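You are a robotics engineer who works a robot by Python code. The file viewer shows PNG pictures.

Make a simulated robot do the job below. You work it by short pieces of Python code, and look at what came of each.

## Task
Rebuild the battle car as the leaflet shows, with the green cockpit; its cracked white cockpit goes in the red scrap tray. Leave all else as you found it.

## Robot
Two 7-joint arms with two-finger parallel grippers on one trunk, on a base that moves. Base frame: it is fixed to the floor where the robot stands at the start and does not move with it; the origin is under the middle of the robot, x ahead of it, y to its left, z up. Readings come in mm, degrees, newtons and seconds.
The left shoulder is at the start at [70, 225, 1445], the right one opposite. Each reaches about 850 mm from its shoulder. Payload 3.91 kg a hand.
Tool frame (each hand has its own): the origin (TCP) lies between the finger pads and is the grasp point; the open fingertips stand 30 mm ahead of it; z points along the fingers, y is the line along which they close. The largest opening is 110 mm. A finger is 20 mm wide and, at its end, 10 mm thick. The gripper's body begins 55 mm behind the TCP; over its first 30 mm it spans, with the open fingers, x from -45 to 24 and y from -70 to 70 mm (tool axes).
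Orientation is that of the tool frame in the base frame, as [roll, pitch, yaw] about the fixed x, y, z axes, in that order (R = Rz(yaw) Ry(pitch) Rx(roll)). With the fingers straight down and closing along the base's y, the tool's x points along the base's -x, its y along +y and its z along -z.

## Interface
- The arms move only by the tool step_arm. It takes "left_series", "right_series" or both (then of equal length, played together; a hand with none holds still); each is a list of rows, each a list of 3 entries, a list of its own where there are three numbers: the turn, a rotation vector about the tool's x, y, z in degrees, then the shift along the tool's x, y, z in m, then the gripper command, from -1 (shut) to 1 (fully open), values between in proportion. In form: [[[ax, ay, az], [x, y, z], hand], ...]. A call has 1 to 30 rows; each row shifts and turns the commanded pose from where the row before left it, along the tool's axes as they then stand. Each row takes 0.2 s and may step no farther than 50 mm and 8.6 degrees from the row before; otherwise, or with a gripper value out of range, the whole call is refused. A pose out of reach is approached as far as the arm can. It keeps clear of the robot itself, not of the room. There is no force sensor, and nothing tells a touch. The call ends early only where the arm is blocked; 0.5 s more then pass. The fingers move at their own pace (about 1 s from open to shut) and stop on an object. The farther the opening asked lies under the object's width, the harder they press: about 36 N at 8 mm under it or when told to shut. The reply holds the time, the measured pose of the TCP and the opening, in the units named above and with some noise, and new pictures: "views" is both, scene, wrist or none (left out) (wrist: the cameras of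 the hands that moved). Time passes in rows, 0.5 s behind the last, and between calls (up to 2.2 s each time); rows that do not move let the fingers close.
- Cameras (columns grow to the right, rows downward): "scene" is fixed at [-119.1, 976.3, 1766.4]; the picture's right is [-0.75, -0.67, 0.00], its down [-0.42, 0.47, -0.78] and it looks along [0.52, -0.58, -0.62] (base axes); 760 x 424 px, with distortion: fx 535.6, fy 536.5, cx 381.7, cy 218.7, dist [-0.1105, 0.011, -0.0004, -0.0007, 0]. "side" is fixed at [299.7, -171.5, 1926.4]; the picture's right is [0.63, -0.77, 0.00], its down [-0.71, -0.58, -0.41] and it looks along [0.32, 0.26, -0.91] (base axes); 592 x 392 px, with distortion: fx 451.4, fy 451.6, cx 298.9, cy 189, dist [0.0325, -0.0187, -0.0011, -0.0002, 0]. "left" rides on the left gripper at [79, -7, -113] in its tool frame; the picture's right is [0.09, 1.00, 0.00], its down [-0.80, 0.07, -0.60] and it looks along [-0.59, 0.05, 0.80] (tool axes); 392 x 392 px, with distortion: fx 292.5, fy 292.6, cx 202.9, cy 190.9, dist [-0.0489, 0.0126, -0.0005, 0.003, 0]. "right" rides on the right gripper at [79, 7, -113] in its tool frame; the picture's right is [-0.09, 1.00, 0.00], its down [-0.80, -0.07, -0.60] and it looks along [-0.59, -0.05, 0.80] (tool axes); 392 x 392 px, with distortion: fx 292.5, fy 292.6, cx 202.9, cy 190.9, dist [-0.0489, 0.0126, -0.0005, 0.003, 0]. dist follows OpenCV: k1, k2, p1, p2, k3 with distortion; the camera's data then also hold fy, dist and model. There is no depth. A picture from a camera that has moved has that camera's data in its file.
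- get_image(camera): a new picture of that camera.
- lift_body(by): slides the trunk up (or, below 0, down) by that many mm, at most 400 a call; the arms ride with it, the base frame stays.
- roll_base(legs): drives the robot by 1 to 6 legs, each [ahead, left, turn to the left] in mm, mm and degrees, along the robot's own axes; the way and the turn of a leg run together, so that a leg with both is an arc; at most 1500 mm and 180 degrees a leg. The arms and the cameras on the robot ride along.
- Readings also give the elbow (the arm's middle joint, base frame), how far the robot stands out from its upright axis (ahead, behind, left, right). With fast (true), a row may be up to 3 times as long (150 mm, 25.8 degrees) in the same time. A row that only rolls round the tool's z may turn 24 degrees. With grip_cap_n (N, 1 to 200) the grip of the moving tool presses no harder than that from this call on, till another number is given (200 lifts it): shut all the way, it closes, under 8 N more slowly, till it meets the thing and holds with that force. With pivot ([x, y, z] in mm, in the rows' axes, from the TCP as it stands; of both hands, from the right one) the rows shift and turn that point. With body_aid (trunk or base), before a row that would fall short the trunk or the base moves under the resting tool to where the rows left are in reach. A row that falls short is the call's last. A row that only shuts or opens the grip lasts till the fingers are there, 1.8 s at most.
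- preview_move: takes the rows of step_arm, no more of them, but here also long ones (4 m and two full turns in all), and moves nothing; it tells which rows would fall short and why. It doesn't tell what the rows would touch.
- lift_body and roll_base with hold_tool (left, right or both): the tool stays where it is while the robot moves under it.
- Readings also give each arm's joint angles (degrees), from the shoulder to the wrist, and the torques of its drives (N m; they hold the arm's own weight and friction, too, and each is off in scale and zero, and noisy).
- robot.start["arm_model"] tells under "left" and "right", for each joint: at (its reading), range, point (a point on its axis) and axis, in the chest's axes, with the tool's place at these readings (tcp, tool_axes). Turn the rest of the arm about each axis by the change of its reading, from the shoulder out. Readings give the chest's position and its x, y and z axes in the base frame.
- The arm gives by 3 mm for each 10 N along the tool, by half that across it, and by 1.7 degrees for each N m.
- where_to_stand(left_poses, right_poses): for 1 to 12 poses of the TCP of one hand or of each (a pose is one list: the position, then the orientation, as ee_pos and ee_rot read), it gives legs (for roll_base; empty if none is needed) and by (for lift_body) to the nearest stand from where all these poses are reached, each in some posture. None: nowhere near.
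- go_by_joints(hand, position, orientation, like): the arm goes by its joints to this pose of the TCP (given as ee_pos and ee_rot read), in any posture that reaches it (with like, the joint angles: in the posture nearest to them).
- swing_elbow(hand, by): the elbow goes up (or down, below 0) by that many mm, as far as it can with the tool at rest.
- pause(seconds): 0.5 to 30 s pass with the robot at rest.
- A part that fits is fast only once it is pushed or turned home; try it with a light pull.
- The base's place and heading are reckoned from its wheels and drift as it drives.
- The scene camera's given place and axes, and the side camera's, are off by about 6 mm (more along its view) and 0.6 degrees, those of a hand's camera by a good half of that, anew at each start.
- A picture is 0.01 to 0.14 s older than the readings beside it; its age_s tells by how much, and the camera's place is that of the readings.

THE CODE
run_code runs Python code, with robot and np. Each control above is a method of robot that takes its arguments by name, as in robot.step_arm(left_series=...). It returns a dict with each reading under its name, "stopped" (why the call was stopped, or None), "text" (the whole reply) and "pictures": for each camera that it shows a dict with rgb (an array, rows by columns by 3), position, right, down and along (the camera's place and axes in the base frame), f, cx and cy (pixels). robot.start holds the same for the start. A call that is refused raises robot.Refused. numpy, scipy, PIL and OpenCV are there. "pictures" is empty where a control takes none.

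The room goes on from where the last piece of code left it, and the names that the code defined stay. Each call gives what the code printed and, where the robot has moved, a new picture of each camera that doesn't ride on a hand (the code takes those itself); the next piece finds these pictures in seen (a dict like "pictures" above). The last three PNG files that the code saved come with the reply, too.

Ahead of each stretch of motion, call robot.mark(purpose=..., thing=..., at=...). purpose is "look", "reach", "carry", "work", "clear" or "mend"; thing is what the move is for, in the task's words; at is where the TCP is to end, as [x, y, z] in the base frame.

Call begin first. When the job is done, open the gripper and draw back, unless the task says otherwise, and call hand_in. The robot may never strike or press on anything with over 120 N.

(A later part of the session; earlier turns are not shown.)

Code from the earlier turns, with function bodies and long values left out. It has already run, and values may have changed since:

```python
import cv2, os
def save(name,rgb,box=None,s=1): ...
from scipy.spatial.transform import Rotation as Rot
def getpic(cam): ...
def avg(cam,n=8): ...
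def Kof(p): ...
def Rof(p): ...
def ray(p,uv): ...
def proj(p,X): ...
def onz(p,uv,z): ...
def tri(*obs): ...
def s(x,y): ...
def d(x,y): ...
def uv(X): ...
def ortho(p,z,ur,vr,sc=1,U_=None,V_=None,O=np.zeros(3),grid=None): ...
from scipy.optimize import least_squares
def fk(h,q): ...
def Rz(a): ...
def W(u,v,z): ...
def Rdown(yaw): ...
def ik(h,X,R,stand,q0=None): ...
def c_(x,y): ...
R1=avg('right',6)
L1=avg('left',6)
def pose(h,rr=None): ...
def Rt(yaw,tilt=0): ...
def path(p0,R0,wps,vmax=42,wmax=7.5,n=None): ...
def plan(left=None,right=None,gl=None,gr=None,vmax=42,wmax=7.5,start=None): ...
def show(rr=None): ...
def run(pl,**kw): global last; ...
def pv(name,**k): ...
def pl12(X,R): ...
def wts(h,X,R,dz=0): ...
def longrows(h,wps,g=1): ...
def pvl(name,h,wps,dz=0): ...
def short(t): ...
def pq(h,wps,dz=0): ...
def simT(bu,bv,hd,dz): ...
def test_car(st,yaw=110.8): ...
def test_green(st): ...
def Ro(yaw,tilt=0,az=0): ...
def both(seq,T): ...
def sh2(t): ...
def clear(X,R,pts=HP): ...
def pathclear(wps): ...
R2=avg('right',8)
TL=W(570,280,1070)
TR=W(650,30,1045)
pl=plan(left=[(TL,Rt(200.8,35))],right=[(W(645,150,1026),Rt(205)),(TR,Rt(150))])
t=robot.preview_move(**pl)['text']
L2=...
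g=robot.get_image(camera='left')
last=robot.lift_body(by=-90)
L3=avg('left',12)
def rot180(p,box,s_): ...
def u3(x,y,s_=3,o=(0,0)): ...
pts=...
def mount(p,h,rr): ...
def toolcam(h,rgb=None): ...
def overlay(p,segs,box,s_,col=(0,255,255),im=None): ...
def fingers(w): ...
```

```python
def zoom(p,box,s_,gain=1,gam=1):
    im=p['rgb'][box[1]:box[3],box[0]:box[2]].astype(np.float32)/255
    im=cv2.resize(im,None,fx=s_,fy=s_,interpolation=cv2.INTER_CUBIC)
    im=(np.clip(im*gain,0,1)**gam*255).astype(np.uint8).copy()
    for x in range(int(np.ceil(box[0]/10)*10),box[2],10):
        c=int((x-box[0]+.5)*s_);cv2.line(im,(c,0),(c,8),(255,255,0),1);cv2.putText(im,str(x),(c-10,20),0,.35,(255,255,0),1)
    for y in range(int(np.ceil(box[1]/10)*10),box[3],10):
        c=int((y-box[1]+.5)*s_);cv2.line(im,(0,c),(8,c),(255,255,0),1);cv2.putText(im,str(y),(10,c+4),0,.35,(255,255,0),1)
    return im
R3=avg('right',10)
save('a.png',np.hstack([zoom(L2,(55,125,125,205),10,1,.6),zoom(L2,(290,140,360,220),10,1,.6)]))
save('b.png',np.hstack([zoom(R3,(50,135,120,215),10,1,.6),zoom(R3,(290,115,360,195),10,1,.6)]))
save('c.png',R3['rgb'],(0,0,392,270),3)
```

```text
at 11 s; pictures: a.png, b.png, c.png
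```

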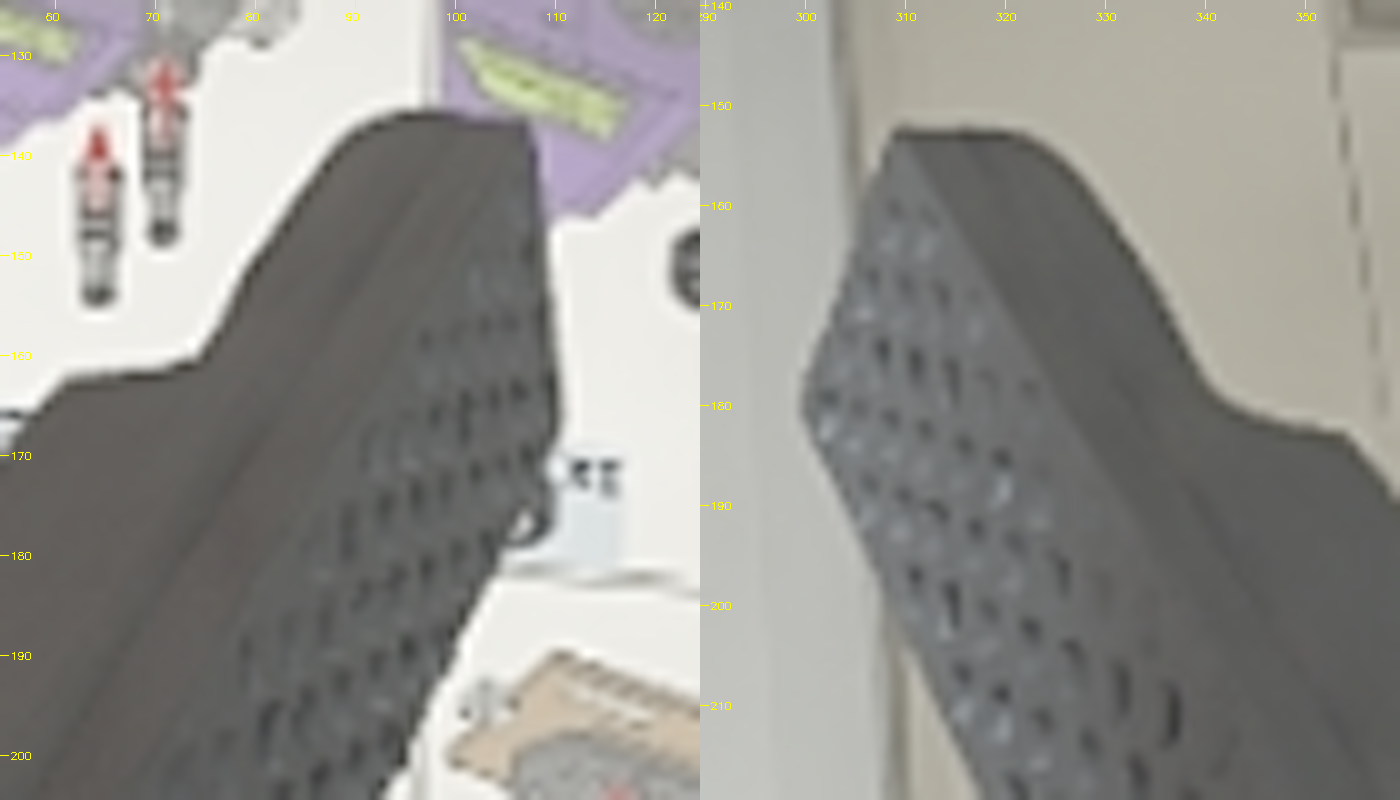

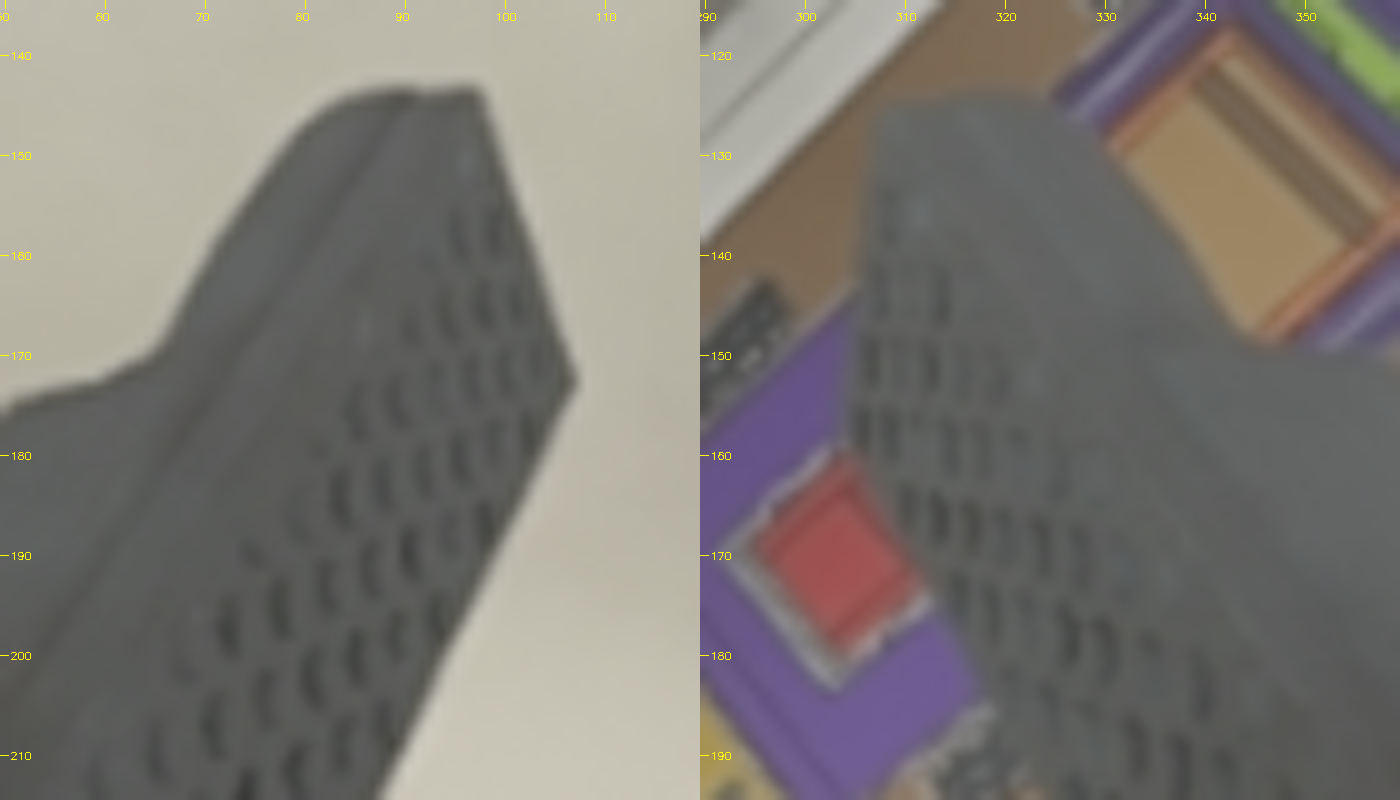

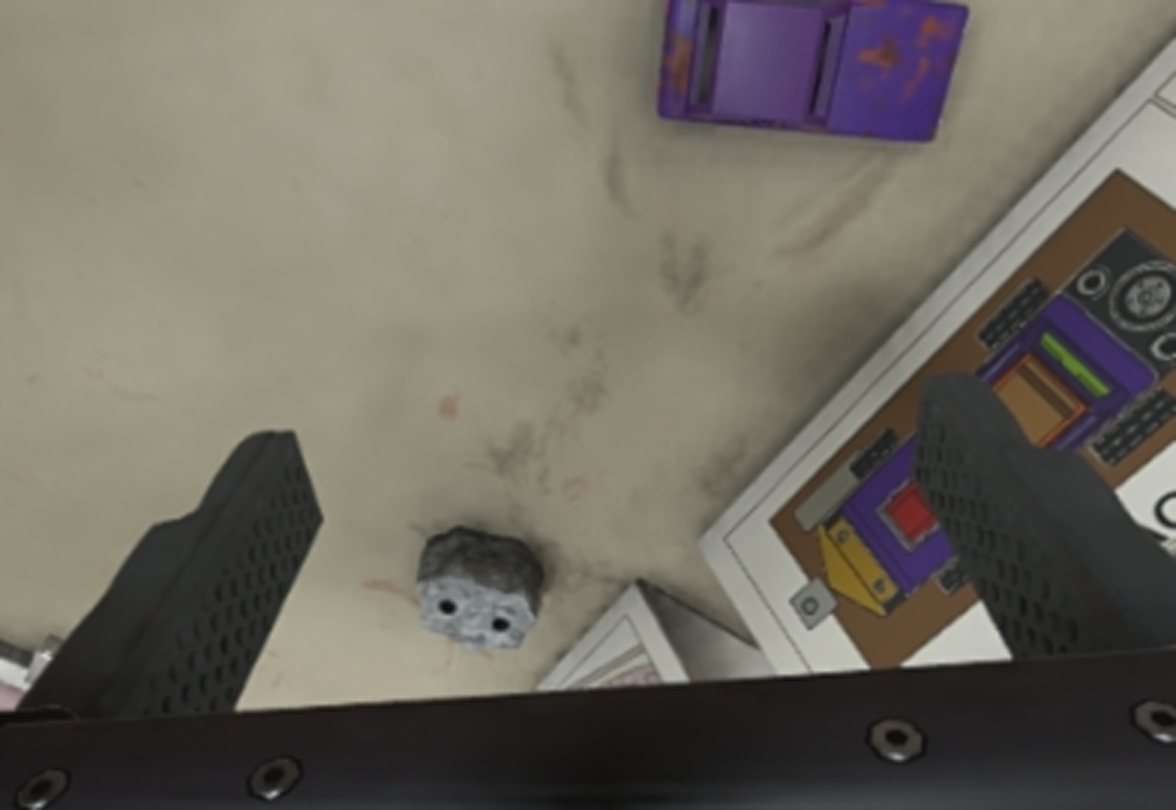

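```python
# nominal mounts (as used in the pictures' data)
NOM={}
for h in ('left','right'):
    tc=toolcam(h);NOM[h]=(np.array(tc['position']),Rof(tc))
def tcp_of(p,h):
    t_,Rm=NOM[h];R=Rof(p).T@Rm;return p['position']-R@t_,R
COR={'left':np.zeros(6),'right':np.zeros(6)}
def mnt(h,c=None):
    c=COR[h] if c is None else c
    t_,Rm=NOM[h];return t_+c[:3],Rm@Rot.from_rotvec(c[3:],degrees=True).as_matrix().T
def mk(p,X,Rm):
    q=dict(p);q.update(position=X,right=Rm[0],down=Rm[1],along=Rm[2]);return q
def cc(p,h,c=None,e=None):
    X,R=tcp_of(p,h)
    if e is not None: X=X+e[:3];R=Rot.from_rotvec(e[3:],degrees=True).as_matrix()@R
    t_,Rm=mnt(h,c);return mk(p,X+R@t_,Rm@R.T)
def tcam(h,p=None,c=None):
    return mk(p or robot.start['pictures'][h],*mnt(h,c))
FO={'left':[(107.6,136.5),(110.7,166.5),(308.9,152.1),(299.3,180.3)],'right':[(97.7,143.0),(107.4,172.6),(307.0,124.6),(304.3,157)]}
SO={'left':[u3(137,757),u3(375,774),u3(944,806),u3(1166,817),u3(781,1068)],'right':[u3(41,789),u3(274,777),u3(896,739),u3(1160,721),u3(677,1054)]}
VIEWS={'L2':(L2,'left'),'L3':(L3,'left'),'R2':(R2,'right'),'R3':(R3,'right')}
OBS={'exhN':{'L3':u3(824,333),'L2':u3(813,78)},
'exhF':{'L3':u3(782,408),'L2':u3(776,176),'R2':u3(850,584)},
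'tabR':{'L3':u3(927,209),'L2':u3(907,7),'R2':u3(918,517)},
'tabF':{'L3':u3(229,133),'R2':u3(515,134)},
'crateFF':{'L3':u3(573,441),'L2':u3(590,192)},
'crateFR':{'L3':u3(668,448),'L2':u3(682,202)},
'pegF':{'L3':u3(329,259),'L2':u3(373,43),'R2':u3(556,268)},
'pegN':{'L3':u3(308,189),'R2':u3(621,191)},
'lf_tab':{'L3':u3(232,412),'L2':u3(272,232),'R2':u3(237,375)},
'lf_spare':{'L3':u3(177,408),'L2':u3(222,226),'R2':u3(176,337),'R3':u3(1147,296)},
'lf_brd1':{'L3':u3(222,332),'L2':u3(267,156),'R2':u3(272,304),'R3':u3(1118,168)},
'lf_brd2':{'L3':u3(218,486),'L2':u3(260,304),'R2':u3(173,435)},
'lf_exh1':{'L3':u3(167,377),'L2':u3(211,195),'R2':u3(185,297),'R3':u3(1091,283)},
'lf_div':{'L3':u3(265,320),'L2':u3(303,145),'R2':u3(321,324),'R3':u3(1147,98)},
'lf_tab2':{'L3':u3(341,370),'L2':u3(372,190),'R2':u3(370,408)},
'lf_BL':{'L3':u3(882,358),'L2':u3(870,187),'R2':u3(790,665)},
'wreck1':{'R2':u3(279,168),'R3':u3(935,142)},
'wreck2':{'R2':u3(372,184),'R3':u3(968,6)},
}
def BA(verbose=True):
    global PTS,VE,TP
    names=list(OBS);vn=list(VIEWS)
    X0=[tri(*[(cc(*VIEWS[v]),o) for v,o in OBS[n].items()])[0] for n in names]
    x0=np.r_[COR['left'],COR['right'],[10,30,24,-60,20,35,30,10,-90],np.zeros(6*len(vn)),np.ravel(X0)]
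    def unpack(x): return {'left':x[:6],'right':x[6:12]},x[12:21],dict(zip(vn,x[21:21+6*len(vn)].reshape(-1,6))),dict(zip(names,x[21+6*len(vn):].reshape(-1,3)))
    def f(x,det=False):
        C,tp,E,Xs=unpack(x);r_=[];D={}
        for h in C:
            r_+=[C[h][:3]/2.5,C[h][3:]/.35];tc=tcam(h,None,C[h])
            F=[[tp[0],-55,tp[1]],[-tp[0],-55,tp[1]],[tp[0],55,tp[1]],[-tp[0],55,tp[1]]]
            Sx=[[tp[2],-tp[5],tp[3]],[tp[2],-tp[4],tp[3]],[tp[2],tp[4],tp[3]],[tp[2],tp[5],tp[3]],tp[6:9]]
            e1=(proj(tc,F)-FO[h]);e2=(proj(tc,Sx)-SO[h]);D[h]=(e1,e2);r_+=[e1.ravel()/.5,e2.ravel()/.7]
        r_.append([(tp[0]-10)/.5,(tp[1]-30)/.7,(tp[2]-24)/3])
        for v in vn:
            r_+=[E[v][:3]/.4,E[v][3:]/.1];p,h=VIEWS[v];cam=cc(p,h,C[h],E[v]);ns=[n for n in names if v in OBS[n]]
            if ns:
                e=proj(cam,[Xs[n] for n in ns])-np.array([OBS[n][v] for n in ns]);r_.append(e.ravel()/.5);D[v]=dict(zip(ns,e))
        return D if det else np.concatenate(r_)
    so=least_squares(f,x0,loss='soft_l1',f_scale=2,x_scale='jac',max_nfev=40)
    C,TP,VE,PTS=unpack(so.x);COR.update(C)
    if verbose:
        cov=np.linalg.pinv(so.jac.T@so.jac);sd=np.sqrt(np.diag(cov))
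        print('COR',COR,'sd',sd[:12],'tp',TP)
        D=f(so.x,True)
        for h in C: print(h,D[h][0].ravel(),D[h][1].ravel())
        for v in vn: print(v,VE[v],'bad:',{n:np.round(e,1).tolist() for n,e in D.get(v,{}).items() if np.linalg.norm(e)>.9})
        for n in names: print(n,uv(PTS[n]))
BA()
def cam(v): return cc(*VIEWS[v],None,VE.get(v))
```

```text
COR {'left': array([ 2.37, -1.32,  0.24,  0.18,  0.57,  0.07]), 'right': array([-4.21,  0.89,  1.64, -0.14,  0.37,  0.19])} sd [0.5  0.36 0.69 0.1  0.18 0.11 0.48 0.31 0.7  0.09 0.17 0.11] tp [  9.45  29.37  24.04 -64.84  24.11  43.93  24.65   6.27 -87.48]
left [-0.05  0.08  0.24  0.22 -0.04 -0.13  0.17  0.03] [-0.08 -0.07  0.11 -0.26  0.31  0.07 -0.52 -0.06 -0.    0.11]
right [ 0.14 -0.24  0.25 -0.09  0.5   0.18 -0.8  -0.06] [-0.01  0.17 -0.1   0.14 -0.27  0.13  0.3  -0.13 -0.   -0.1 ]
L2 [-0.16 -0.14  0.07 -0.01  0.04 -0.02] bad: {'crateFR': [-1.2, -0.0]}
L3 [-0.02 -0.14 -0.02 -0.01  0.   -0.01] bad: {'crateFR': [1.0, 0.0], 'lf_exh1': [-0.6, -0.7]}
R2 [ 0.28  0.14 -0.14 -0.01 -0.04 -0.01] bad: {'lf_BL': [-0.4, -2.5]}
R3 [-0.09  0.14  0.09  0.04  0.01  0.01] bad: {'lf_div': [1.1, 0.2]}
exhN [626.45 329.48 892.86]
exhF [667.12 328.54 891.86]
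tabR [648.71 371.52 827.41]
tabF [640.24 157.54 828.79]
crateFF [659.59 265.99 912.54]
crateFR [662.11 294.57 911.15]
pegF [656.73 189.03 858.89]
pegN [626.61 189.94 859.61]
lf_tab [751.42 128.81 862.71]
lf_spare [751.67 106.94 862.26]
lf_brd1 [736.66 124.93 835.61]
lf_brd2 [766.3  123.96 889.26]
lf_exh1 [744.78 102.05 851.51]
lf_div [733.74 140.84 829.92]
lf_tab2 [743.35 171.07 844.14]
lf_BL [738.03 390.28 823.31]
wreck1 [697.47 103.77 829.29]
wreck2 [684.15 129.71 823.93]
at 11 s; pictures: none, as the robot has not moved
```

```python
def setcar():
    global CO,CA,CB,CYAW
    CO=(PTS['tabF']+PTS['tabR'])/2;CO[2]=0;CA=PTS['tabR']-PTS['tabF'];CA[2]=0;CA/=np.linalg.norm(CA);CB=np.cross(CA,[0,0,1.]);CYAW=np.degrees(np.arctan2(CA[1],CA[0]))
setcar()
def C(a,b,z): return CO+a*CA+b*CB+np.array([0,0,z])
def ab(X): return np.array([(X-CO)@CA,(X-CO)@CB,X[2]])
print(CYAW,uv(CO))
def plane_img(p,O,Ex,Ey,xr,yr,sc,grid=10,gam=1):
    xs=np.arange(xr[0],xr[1],1/sc);ys=np.arange(yr[1],yr[0],-1/sc)
    yy,xx=np.meshgrid(ys,xs,indexing='ij');X=O+xx[...,None]*Ex+yy[...,None]*Ey
    Xc=(X.reshape(-1,3)-p['position'])@Rof(p).T
    x=Xc[:,0]/Xc[:,2];y=Xc[:,1]/Xc[:,2];r2=x*x+y*y;k1,k2,p1,p2,k3=p['dist'];f=1+k1*r2+k2*r2*r2
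    xd=x*f+2*p1*x*y+p2*(r2+2*x*x);yd=y*f+p1*(r2+2*y*y)+2*p2*x*y
    im=cv2.remap(p['rgb'],(xd*p['f']+p['cx']).reshape(xx.shape).astype(np.float32),(yd*p['fy']+p['cy']).reshape(xx.shape).astype(np.float32),cv2.INTER_CUBIC)
    if gam!=1: im=((im/255.)**gam*255).astype(np.uint8)
    if grid:
        ov=im.copy();gx=np.arange(np.ceil(xr[0]/grid)*grid,xr[1],grid);gy=np.arange(np.ceil(yr[0]/grid)*grid,yr[1],grid)
        for g_ in gx: c=int(round((g_-xr[0])*sc));cv2.line(ov,(c,0),(c,im.shape[0]),(0,255,255),1)
        for g_ in gy: c=int(round((yr[1]-g_)*sc));cv2.line(ov,(0,c),(im.shape[1],c),(0,255,255),1)
        im=cv2.addWeighted(im,.75,ov,.25,0)
        for g_ in gx: c=int(round((g_-xr[0])*sc));cv2.putText(im,str(int(g_)),(c-8,12),0,.38,(255,255,0),1)
        for g_ in gy: c=int(round((yr[1]-g_)*sc));cv2.putText(im,str(int(g_)),(0,c+4),0,.38,(255,255,0),1)
    return im
Z=np.array([0,0,1.])
def top(p,z,ar=(-110,115),br=(-50,50),sc=6,**k): return plane_img(p,C(0,0,z),CA,-CB,ar,br,sc,**k)  # rear to the right, near side up
def side(p,b,ar=(-110,115),zr=(820,920),sc=6,**k): return plane_img(p,C(0,b,0),CA,Z,ar,zr,sc,**k)
save('a.png',side(cam('L3'),-28))
save('b.png',np.vstack([top(cam('L3'),872),top(cam('R2'),872)]))
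```

```text
108.53090346668272 [644.48 264.53   0.  ]
at 11 s; pictures: a.png, b.png
```

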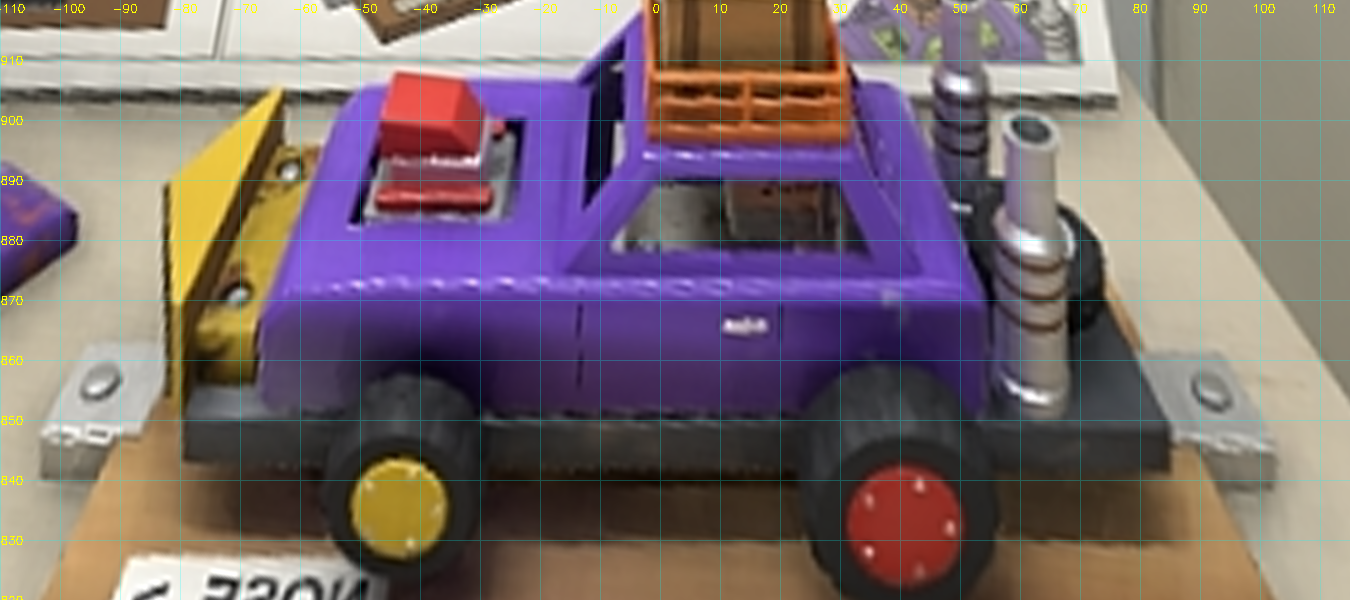

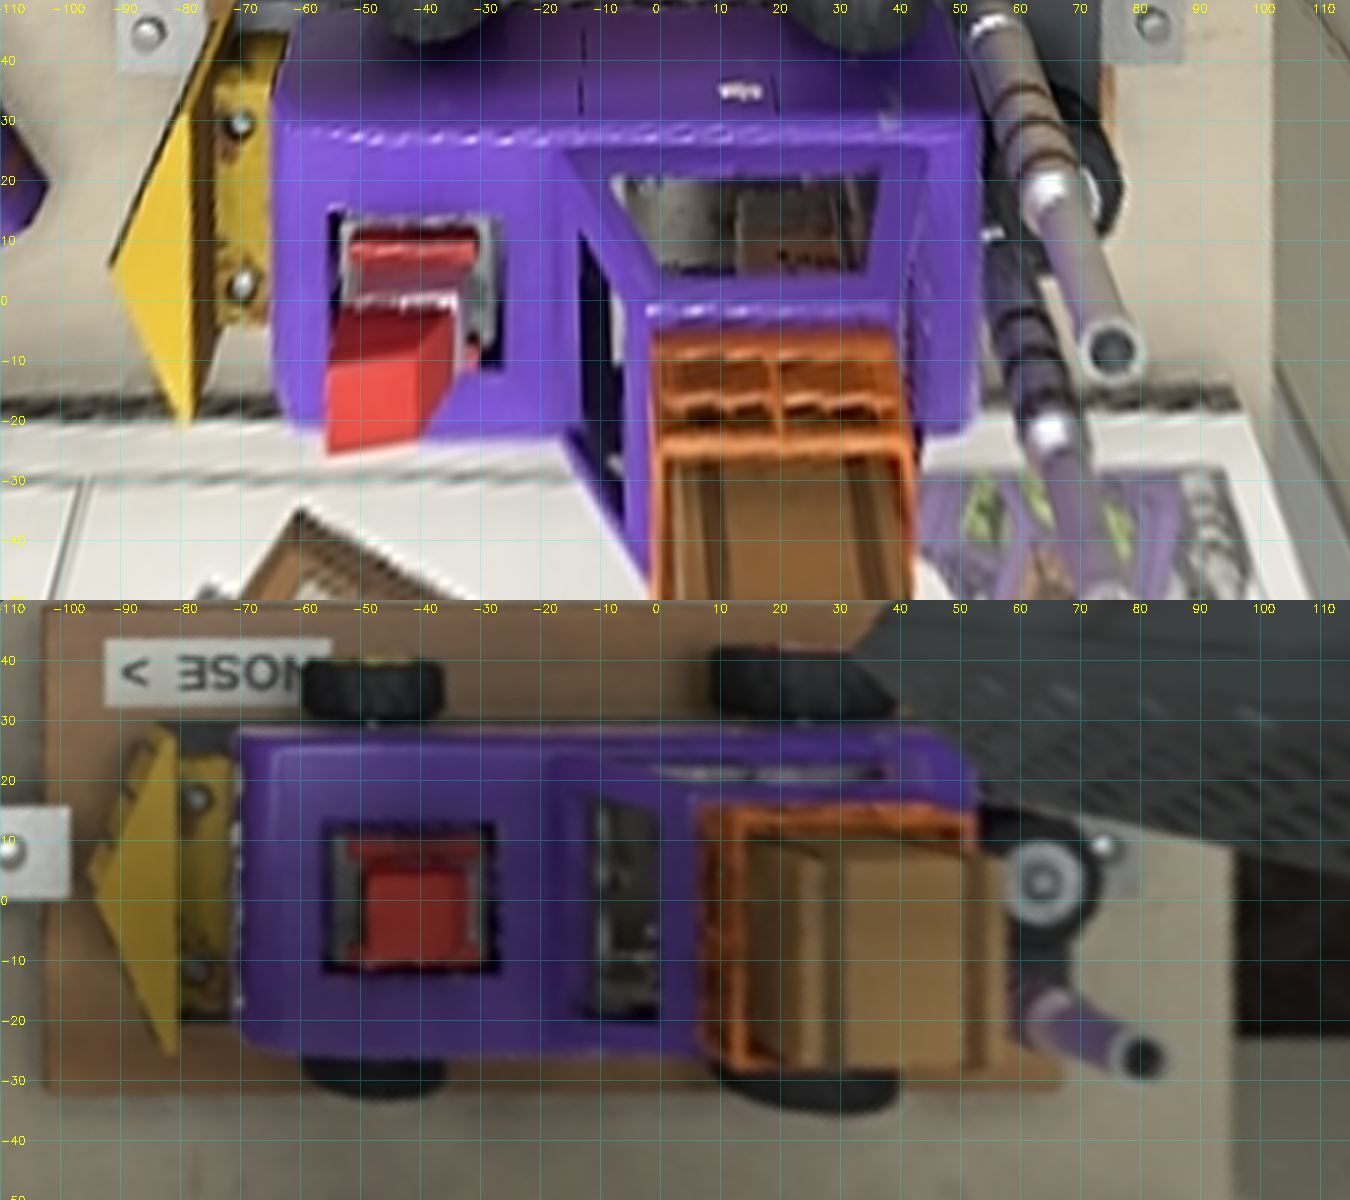

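```python
def now(h,n=4):
    ps=[tcp_of(getpic(h),h) for i in range(n)]
    return np.mean([p[0] for p in ps],0),Rot.from_matrix([p[1] for p in ps]).mean().as_matrix()
def rpy(R): return Rot.from_matrix(R).as_euler('xyz',degrees=True)
def gcmd(w): return 2*w/110-1
def go(left=None,right=None,gl=None,gr=None,vmax=42,wmax=7.5,purpose=None,thing=None,check=True,**kw):
    st={h:now(h) for h,w in (('left',left),('right',right)) if w}
    pl=plan(left,right,gl,gr,vmax,wmax,st)
    if check:
        t=robot.preview_move(**pl)['text']
        if 'every row' not in t: print('NOT RUN:',t);return None
    if purpose: robot.mark(purpose=purpose,thing=thing,at=[float(x) for x in (left or right)[-1][0]])
    print('rows',max(len(v) for v in pl.values()));run(pl,**kw)
    for h,w in (('left',left),('right',right)):
        if w:
            X,R=now(h);print(h,'car frame',ab(X),'err',ab(X)-ab(w[-1][0]),'rot err',Rot.from_matrix(R@w[-1][1].T).as_rotvec(degrees=True))
    return last
go(left=[(W(598,275,972),Ro(140,26,20)),(C(0,0,955),Rt(CYAW))],gl=gcmd(84),purpose='reach',thing='battle car body')
L4=avg('left',12);VIEWS['L4']=(L4,'left')
save('a.png',zoom(L4,(60,0,340,240),5))
save('b.png',top(cam('L4'),871))
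```

```text
rows 16
t 16.9 stopped None chest [240.0, 76.6, 1355.5]
  left [647.22 264.83 954.9 ] [179.7, -0.1, 108.1] w 84.3 q [79.2, -8.2, -102.5, 58.5, -74.8, -3.9, 19.2] tq [16.05, -0.54, 7.9, 0.09, 0.11, -0.06, 0.05]
  right [647.87  28.28 955.1 ] [179.9, 0.0, 149.9] w 110.1 q [-26.2, -1.1, 4.6, 130.4, 4.3, -104.0, 87.6] tq [2.36, 0.97, 0.22, 8.22, 0.0, -0.04, -0.09]
left car frame [ -2.04   2.71 955.32] err [-2.04  2.71  0.32] rot err [ 0.22 -0.25 -0.12]
at 17 s; pictures: scene, side, a.png, b.png
```

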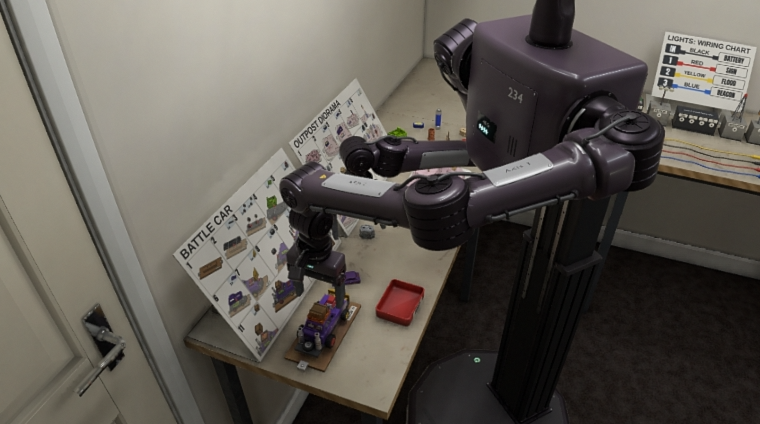

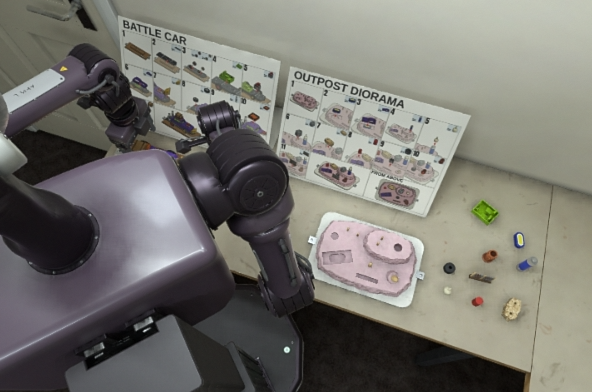

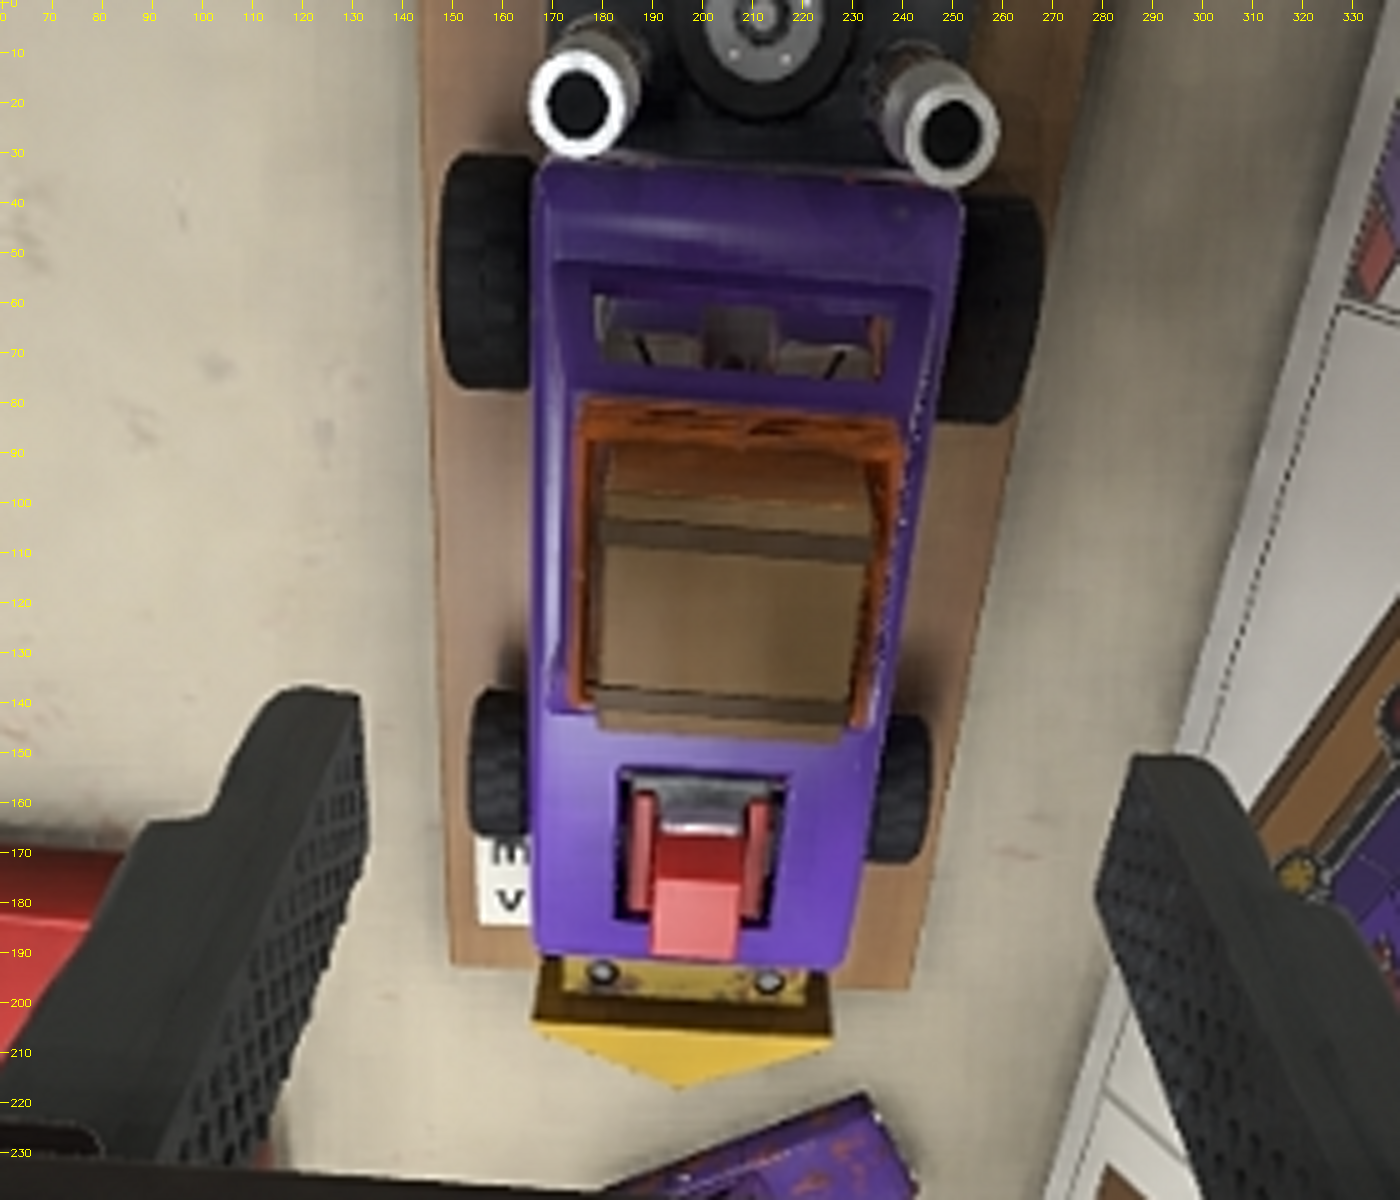

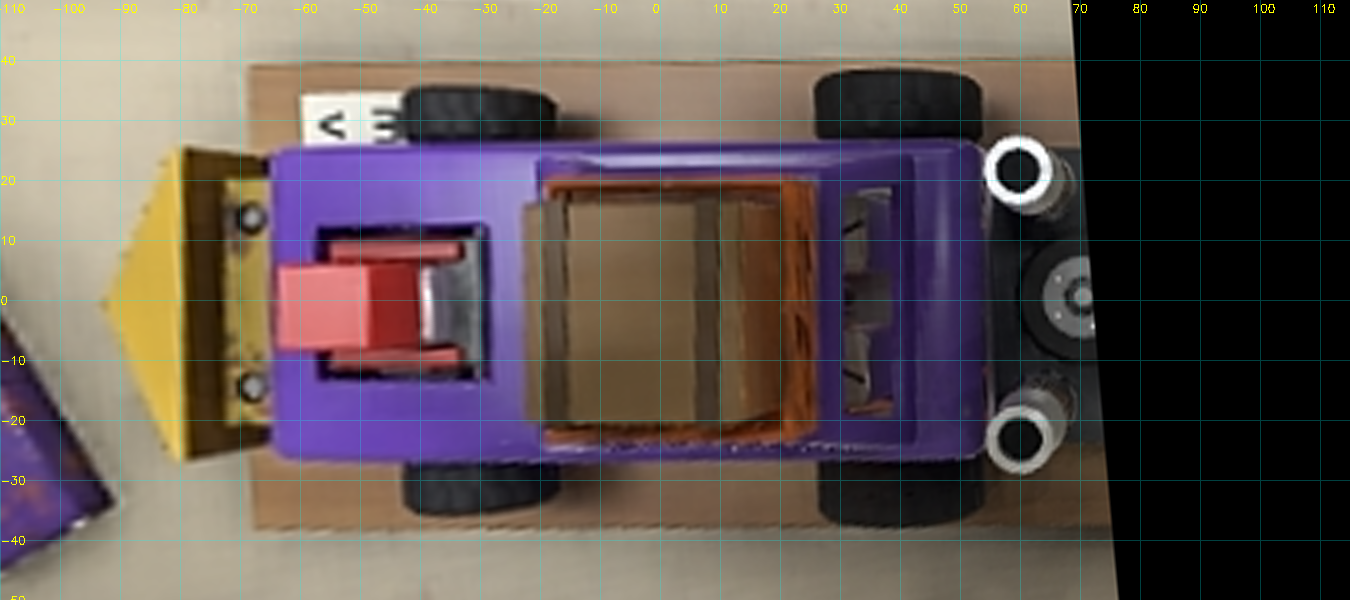

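```python
def zz(x,y,box,s_): return (box[0]+(x+.5)/s_-.5,box[1]+(y+.5)/s_-.5)
z4=lambda x,y:zz(x,y,(60,0),5)
OBS['exhN']['L4']=z4(577,104);OBS['exhF']['L4']=z4(951,130);OBS['pegN']['L4']=z4(602,972);OBS['pegF']['L4']=z4(768,982)
OBS['crateFF']['L4']=z4(838,742);del OBS['crateFR']
OBS['boardFN']={'L4':z4(450,965),'R2':u3(636,27)};OBS['boardFF']={'L4':z4(909,989),'R2':u3(449,260)}
OBS['ramtip']={'L4':z4(680,1091),'L3':u3(247,240),'L2':u3(302,8)}
OBS['holeRN']={'L4':z4(617,766),'L3':u3(481,245),'L2':u3(511,14),'R2':u3(729,318)}
OBS['holeFN']={'L4':z4(613,920),'L3':u3(375,233),'R2':u3(669,251)}
OBS['holeRF']={'L4':z4(790,774),'L3':u3(487,303),'L2':u3(513,80),'R2':u3(673,379)}
OBS['lf_div']['L4']=z4(1160,860) if False else None;del OBS['lf_div']['L4']
del OBS['lf_BL']['R2']
BA();setcar();print(CYAW,uv(CO))
for n in PTS: print(n,ab(PTS[n]))
print(robot.preview_move(**longrows('left',[(C(0,0,880),Rt(CYAW)),(C(0,0,955),Rt(CYAW)),(W(480,400,950),Rt(120))]))['text'])
save('a.png',side(cam('L3'),-26.7))
```

```text
COR {'left': array([ 2.66, -0.97,  0.97,  0.32,  0.49,  0.13]), 'right': array([-3.79,  0.72,  2.36, -0.18,  0.24,  0.15])} sd [0.45 0.34 0.62 0.1  0.15 0.1  0.45 0.29 0.63 0.09 0.15 0.1 ] tp [  9.47  30.06  25.06 -64.85  23.77  43.31  26.12   6.16 -87.36]
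left [ 0.16  0.14  0.48  0.28  0.11 -0.03  0.31  0.16] [-0.05 -0.27 -0.01 -0.37  0.22  0.19 -0.42  0.14 -0.    0.15]
right [ 0.27 -0.21  0.39 -0.05  0.47  0.29 -0.87  0.03] [-0.04  0.19 -0.06  0.14 -0.28  0.13  0.21 -0.14 -0.01 -0.13]
L2 [-0.07 -0.16 -0.05 -0.06  0.02  0.  ] bad: {'ramtip': [-0.2, 1.1], 'holeRN': [0.2, -1.4]}
L3 [ 0.47 -0.34  0.12 -0.01 -0.04 -0.02] bad: {'lf_brd2': [0.7, 0.7]}
R2 [ 0.27 -0.25 -0.08 -0.02 -0.07 -0.01] bad: {'lf_spare': [0.1, -1.0]}
R3 [-0.09  0.2   0.1   0.05  0.01  0.01] bad: {'lf_div': [1.2, 0.2]}
L4 [-0.62  0.67 -0.09  0.02  0.06 -0.04] bad: {'holeRN': [1.0, 0.6]}
exhN [626.46 328.31 893.14]
exhF [666.2  327.25 892.8 ]
tabR [648.21 370.04 828.63]
tabF [640.02 157.29 829.61]
crateFF [658.22 265.17 913.71]
pegF [656.33 188.7  859.54]
pegN [626.62 189.66 859.77]
lf_tab [750.39 128.67 863.81]
lf_spare [750.51 106.93 863.44]
lf_brd1 [735.75 124.78 836.79]
lf_brd2 [765.15 123.85 890.26]
lf_exh1 [743.74 102.08 852.73]
lf_div [732.9  140.59 831.09]
lf_tab2 [742.44 170.7  845.28]
lf_BL [737.39 388.22 823.71]
wreck1 [697.17 103.77 829.69]
wreck2 [683.95 129.61 824.17]
boardFN [593.2  166.86 827.73]
boardFF [687.57 163.58 826.25]
ramtip [640.83 169.81 866.7 ]
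holeRN [630.68 237.25 871.37]
holeFN [628.73 209.13 871.15]
holeRF [656.44 237.15 871.06]
108.59399785296685 [644.11 263.66   0.  ]
exhN [ 63.92 -20.13 893.14]
exhF [ 64.39  19.62 892.8 ]
tabR [106.45   0.   828.63]
tabF [-106.45    0.    829.61]
crateFF [  2.05  14.03 913.71]
pegF [-74.44  15.1  859.54]
pegN [-74.63 -14.63 859.77]
lf_tab [-130.81  111.39  863.81]
lf_spare [-152.52  112.35  863.44]
lf_brd1 [-135.25   96.92  836.79]
lf_brd2 [-135.05  126.33  890.26]
lf_exh1 [-157.63  105.77  852.73]
lf_div [-119.57   93.45  831.09]
lf_tab2 [-89.11 101.83 845.28]
lf_BL [128.05  88.41 823.71]
wreck1 [-157.74   59.18  829.69]
wreck2 [-132.42   44.96  824.17]
boardFN [-98.69 -47.15 827.73]
boardFF [-98.34  47.28 826.25]
ramtip [-93.92   0.34 866.7 ]
holeRN [-26.91 -12.41 871.37]
holeFN [-55.09 -13.27 871.15]
holeRF [-26.02  13.34 871.06]
every row is in reach
at 17 s; pictures: scene, side, a.png
```

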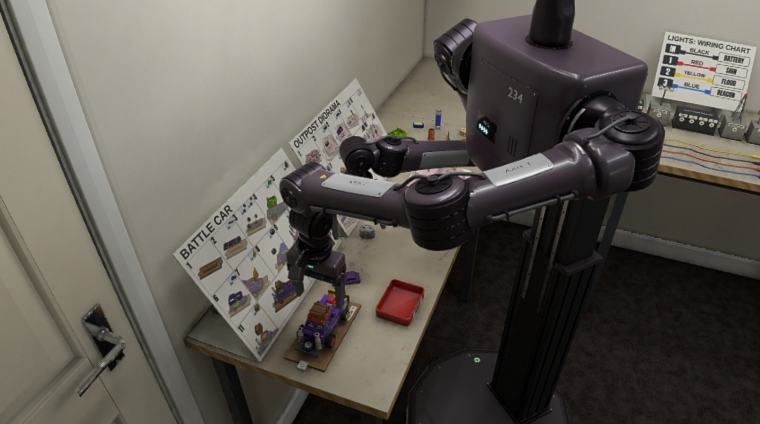

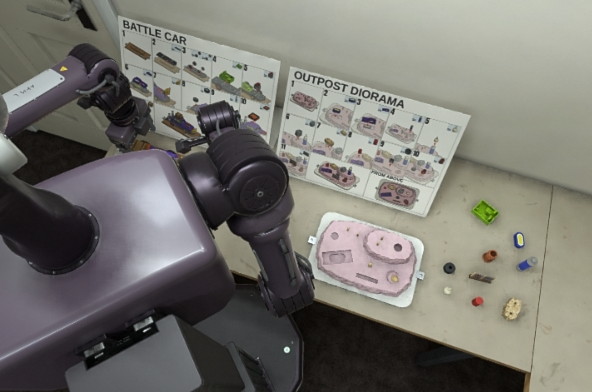

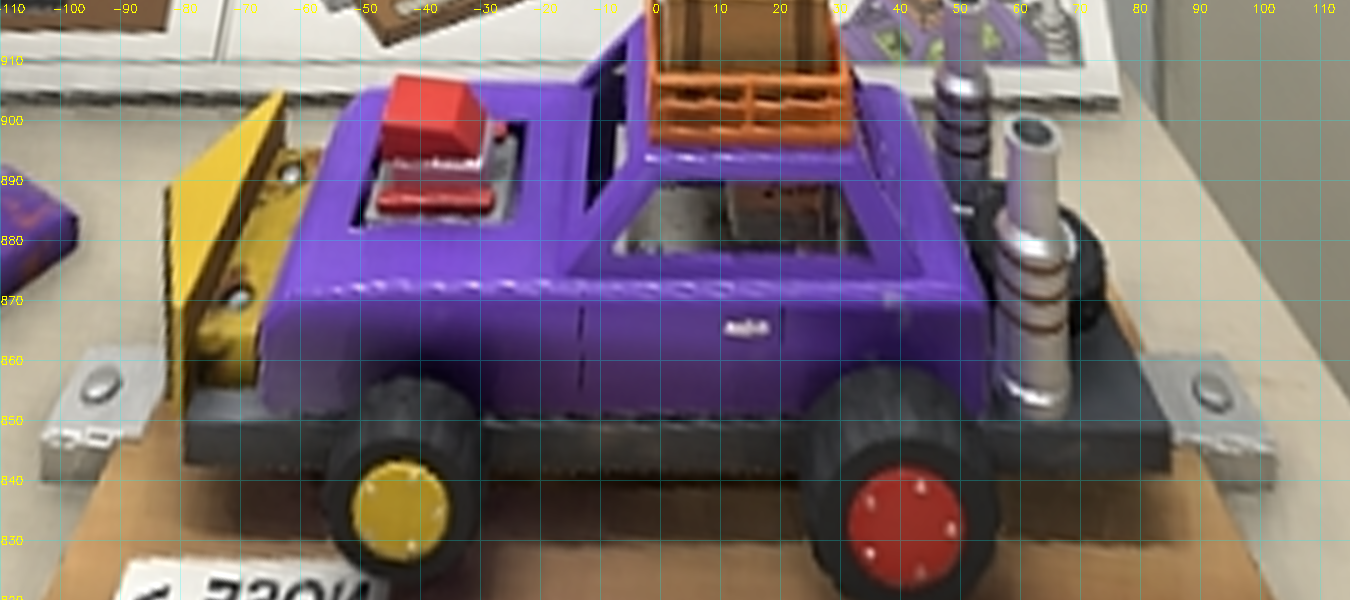

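```python
go(left=[(C(0,0,925),Rt(CYAW)),(C(0,0,884.5),Rt(CYAW))],gl=gcmd(74),vmax=25,purpose='reach',thing='battle car body')
L5=avg('left',12);VIEWS['L5']=(L5,'left')
save('a.png',zoom(L5,(60,0,340,240),5))
save('b.png',top(cam('L5'),868))
save('c.png',zoom(avg('scene',6),(275,255,375,380),8))
```

```text
rows 5
t 18.4 stopped None chest [240.1, 76.6, 1355.5]
  left [641.85 265.05 883.  ] [-179.6, 0.1, 108.2] w 73.9 q [71.7, -12.1, -107.7, 47.3, -68.2, -4.1, 13.4] tq [15.49, -3.08, 6.46, -0.47, 0.1, 0.0, 0.01]
  right [648.15  28.17 955.  ] [179.9, 0.0, 149.9] w 110.1 q [-26.2, -1.1, 4.7, 130.4, 4.3, -104.0, 87.5] tq [2.26, 0.76, 0.05, 8.38, 0.01, -0.01, -0.09]
left car frame [ -0.02  -1.62 882.39] err [-0.02 -1.62 -2.11] rot err [-0.17  0.3  -0.24]
at 18 s; pictures: scene, side, a.png, b.png, c.png
```

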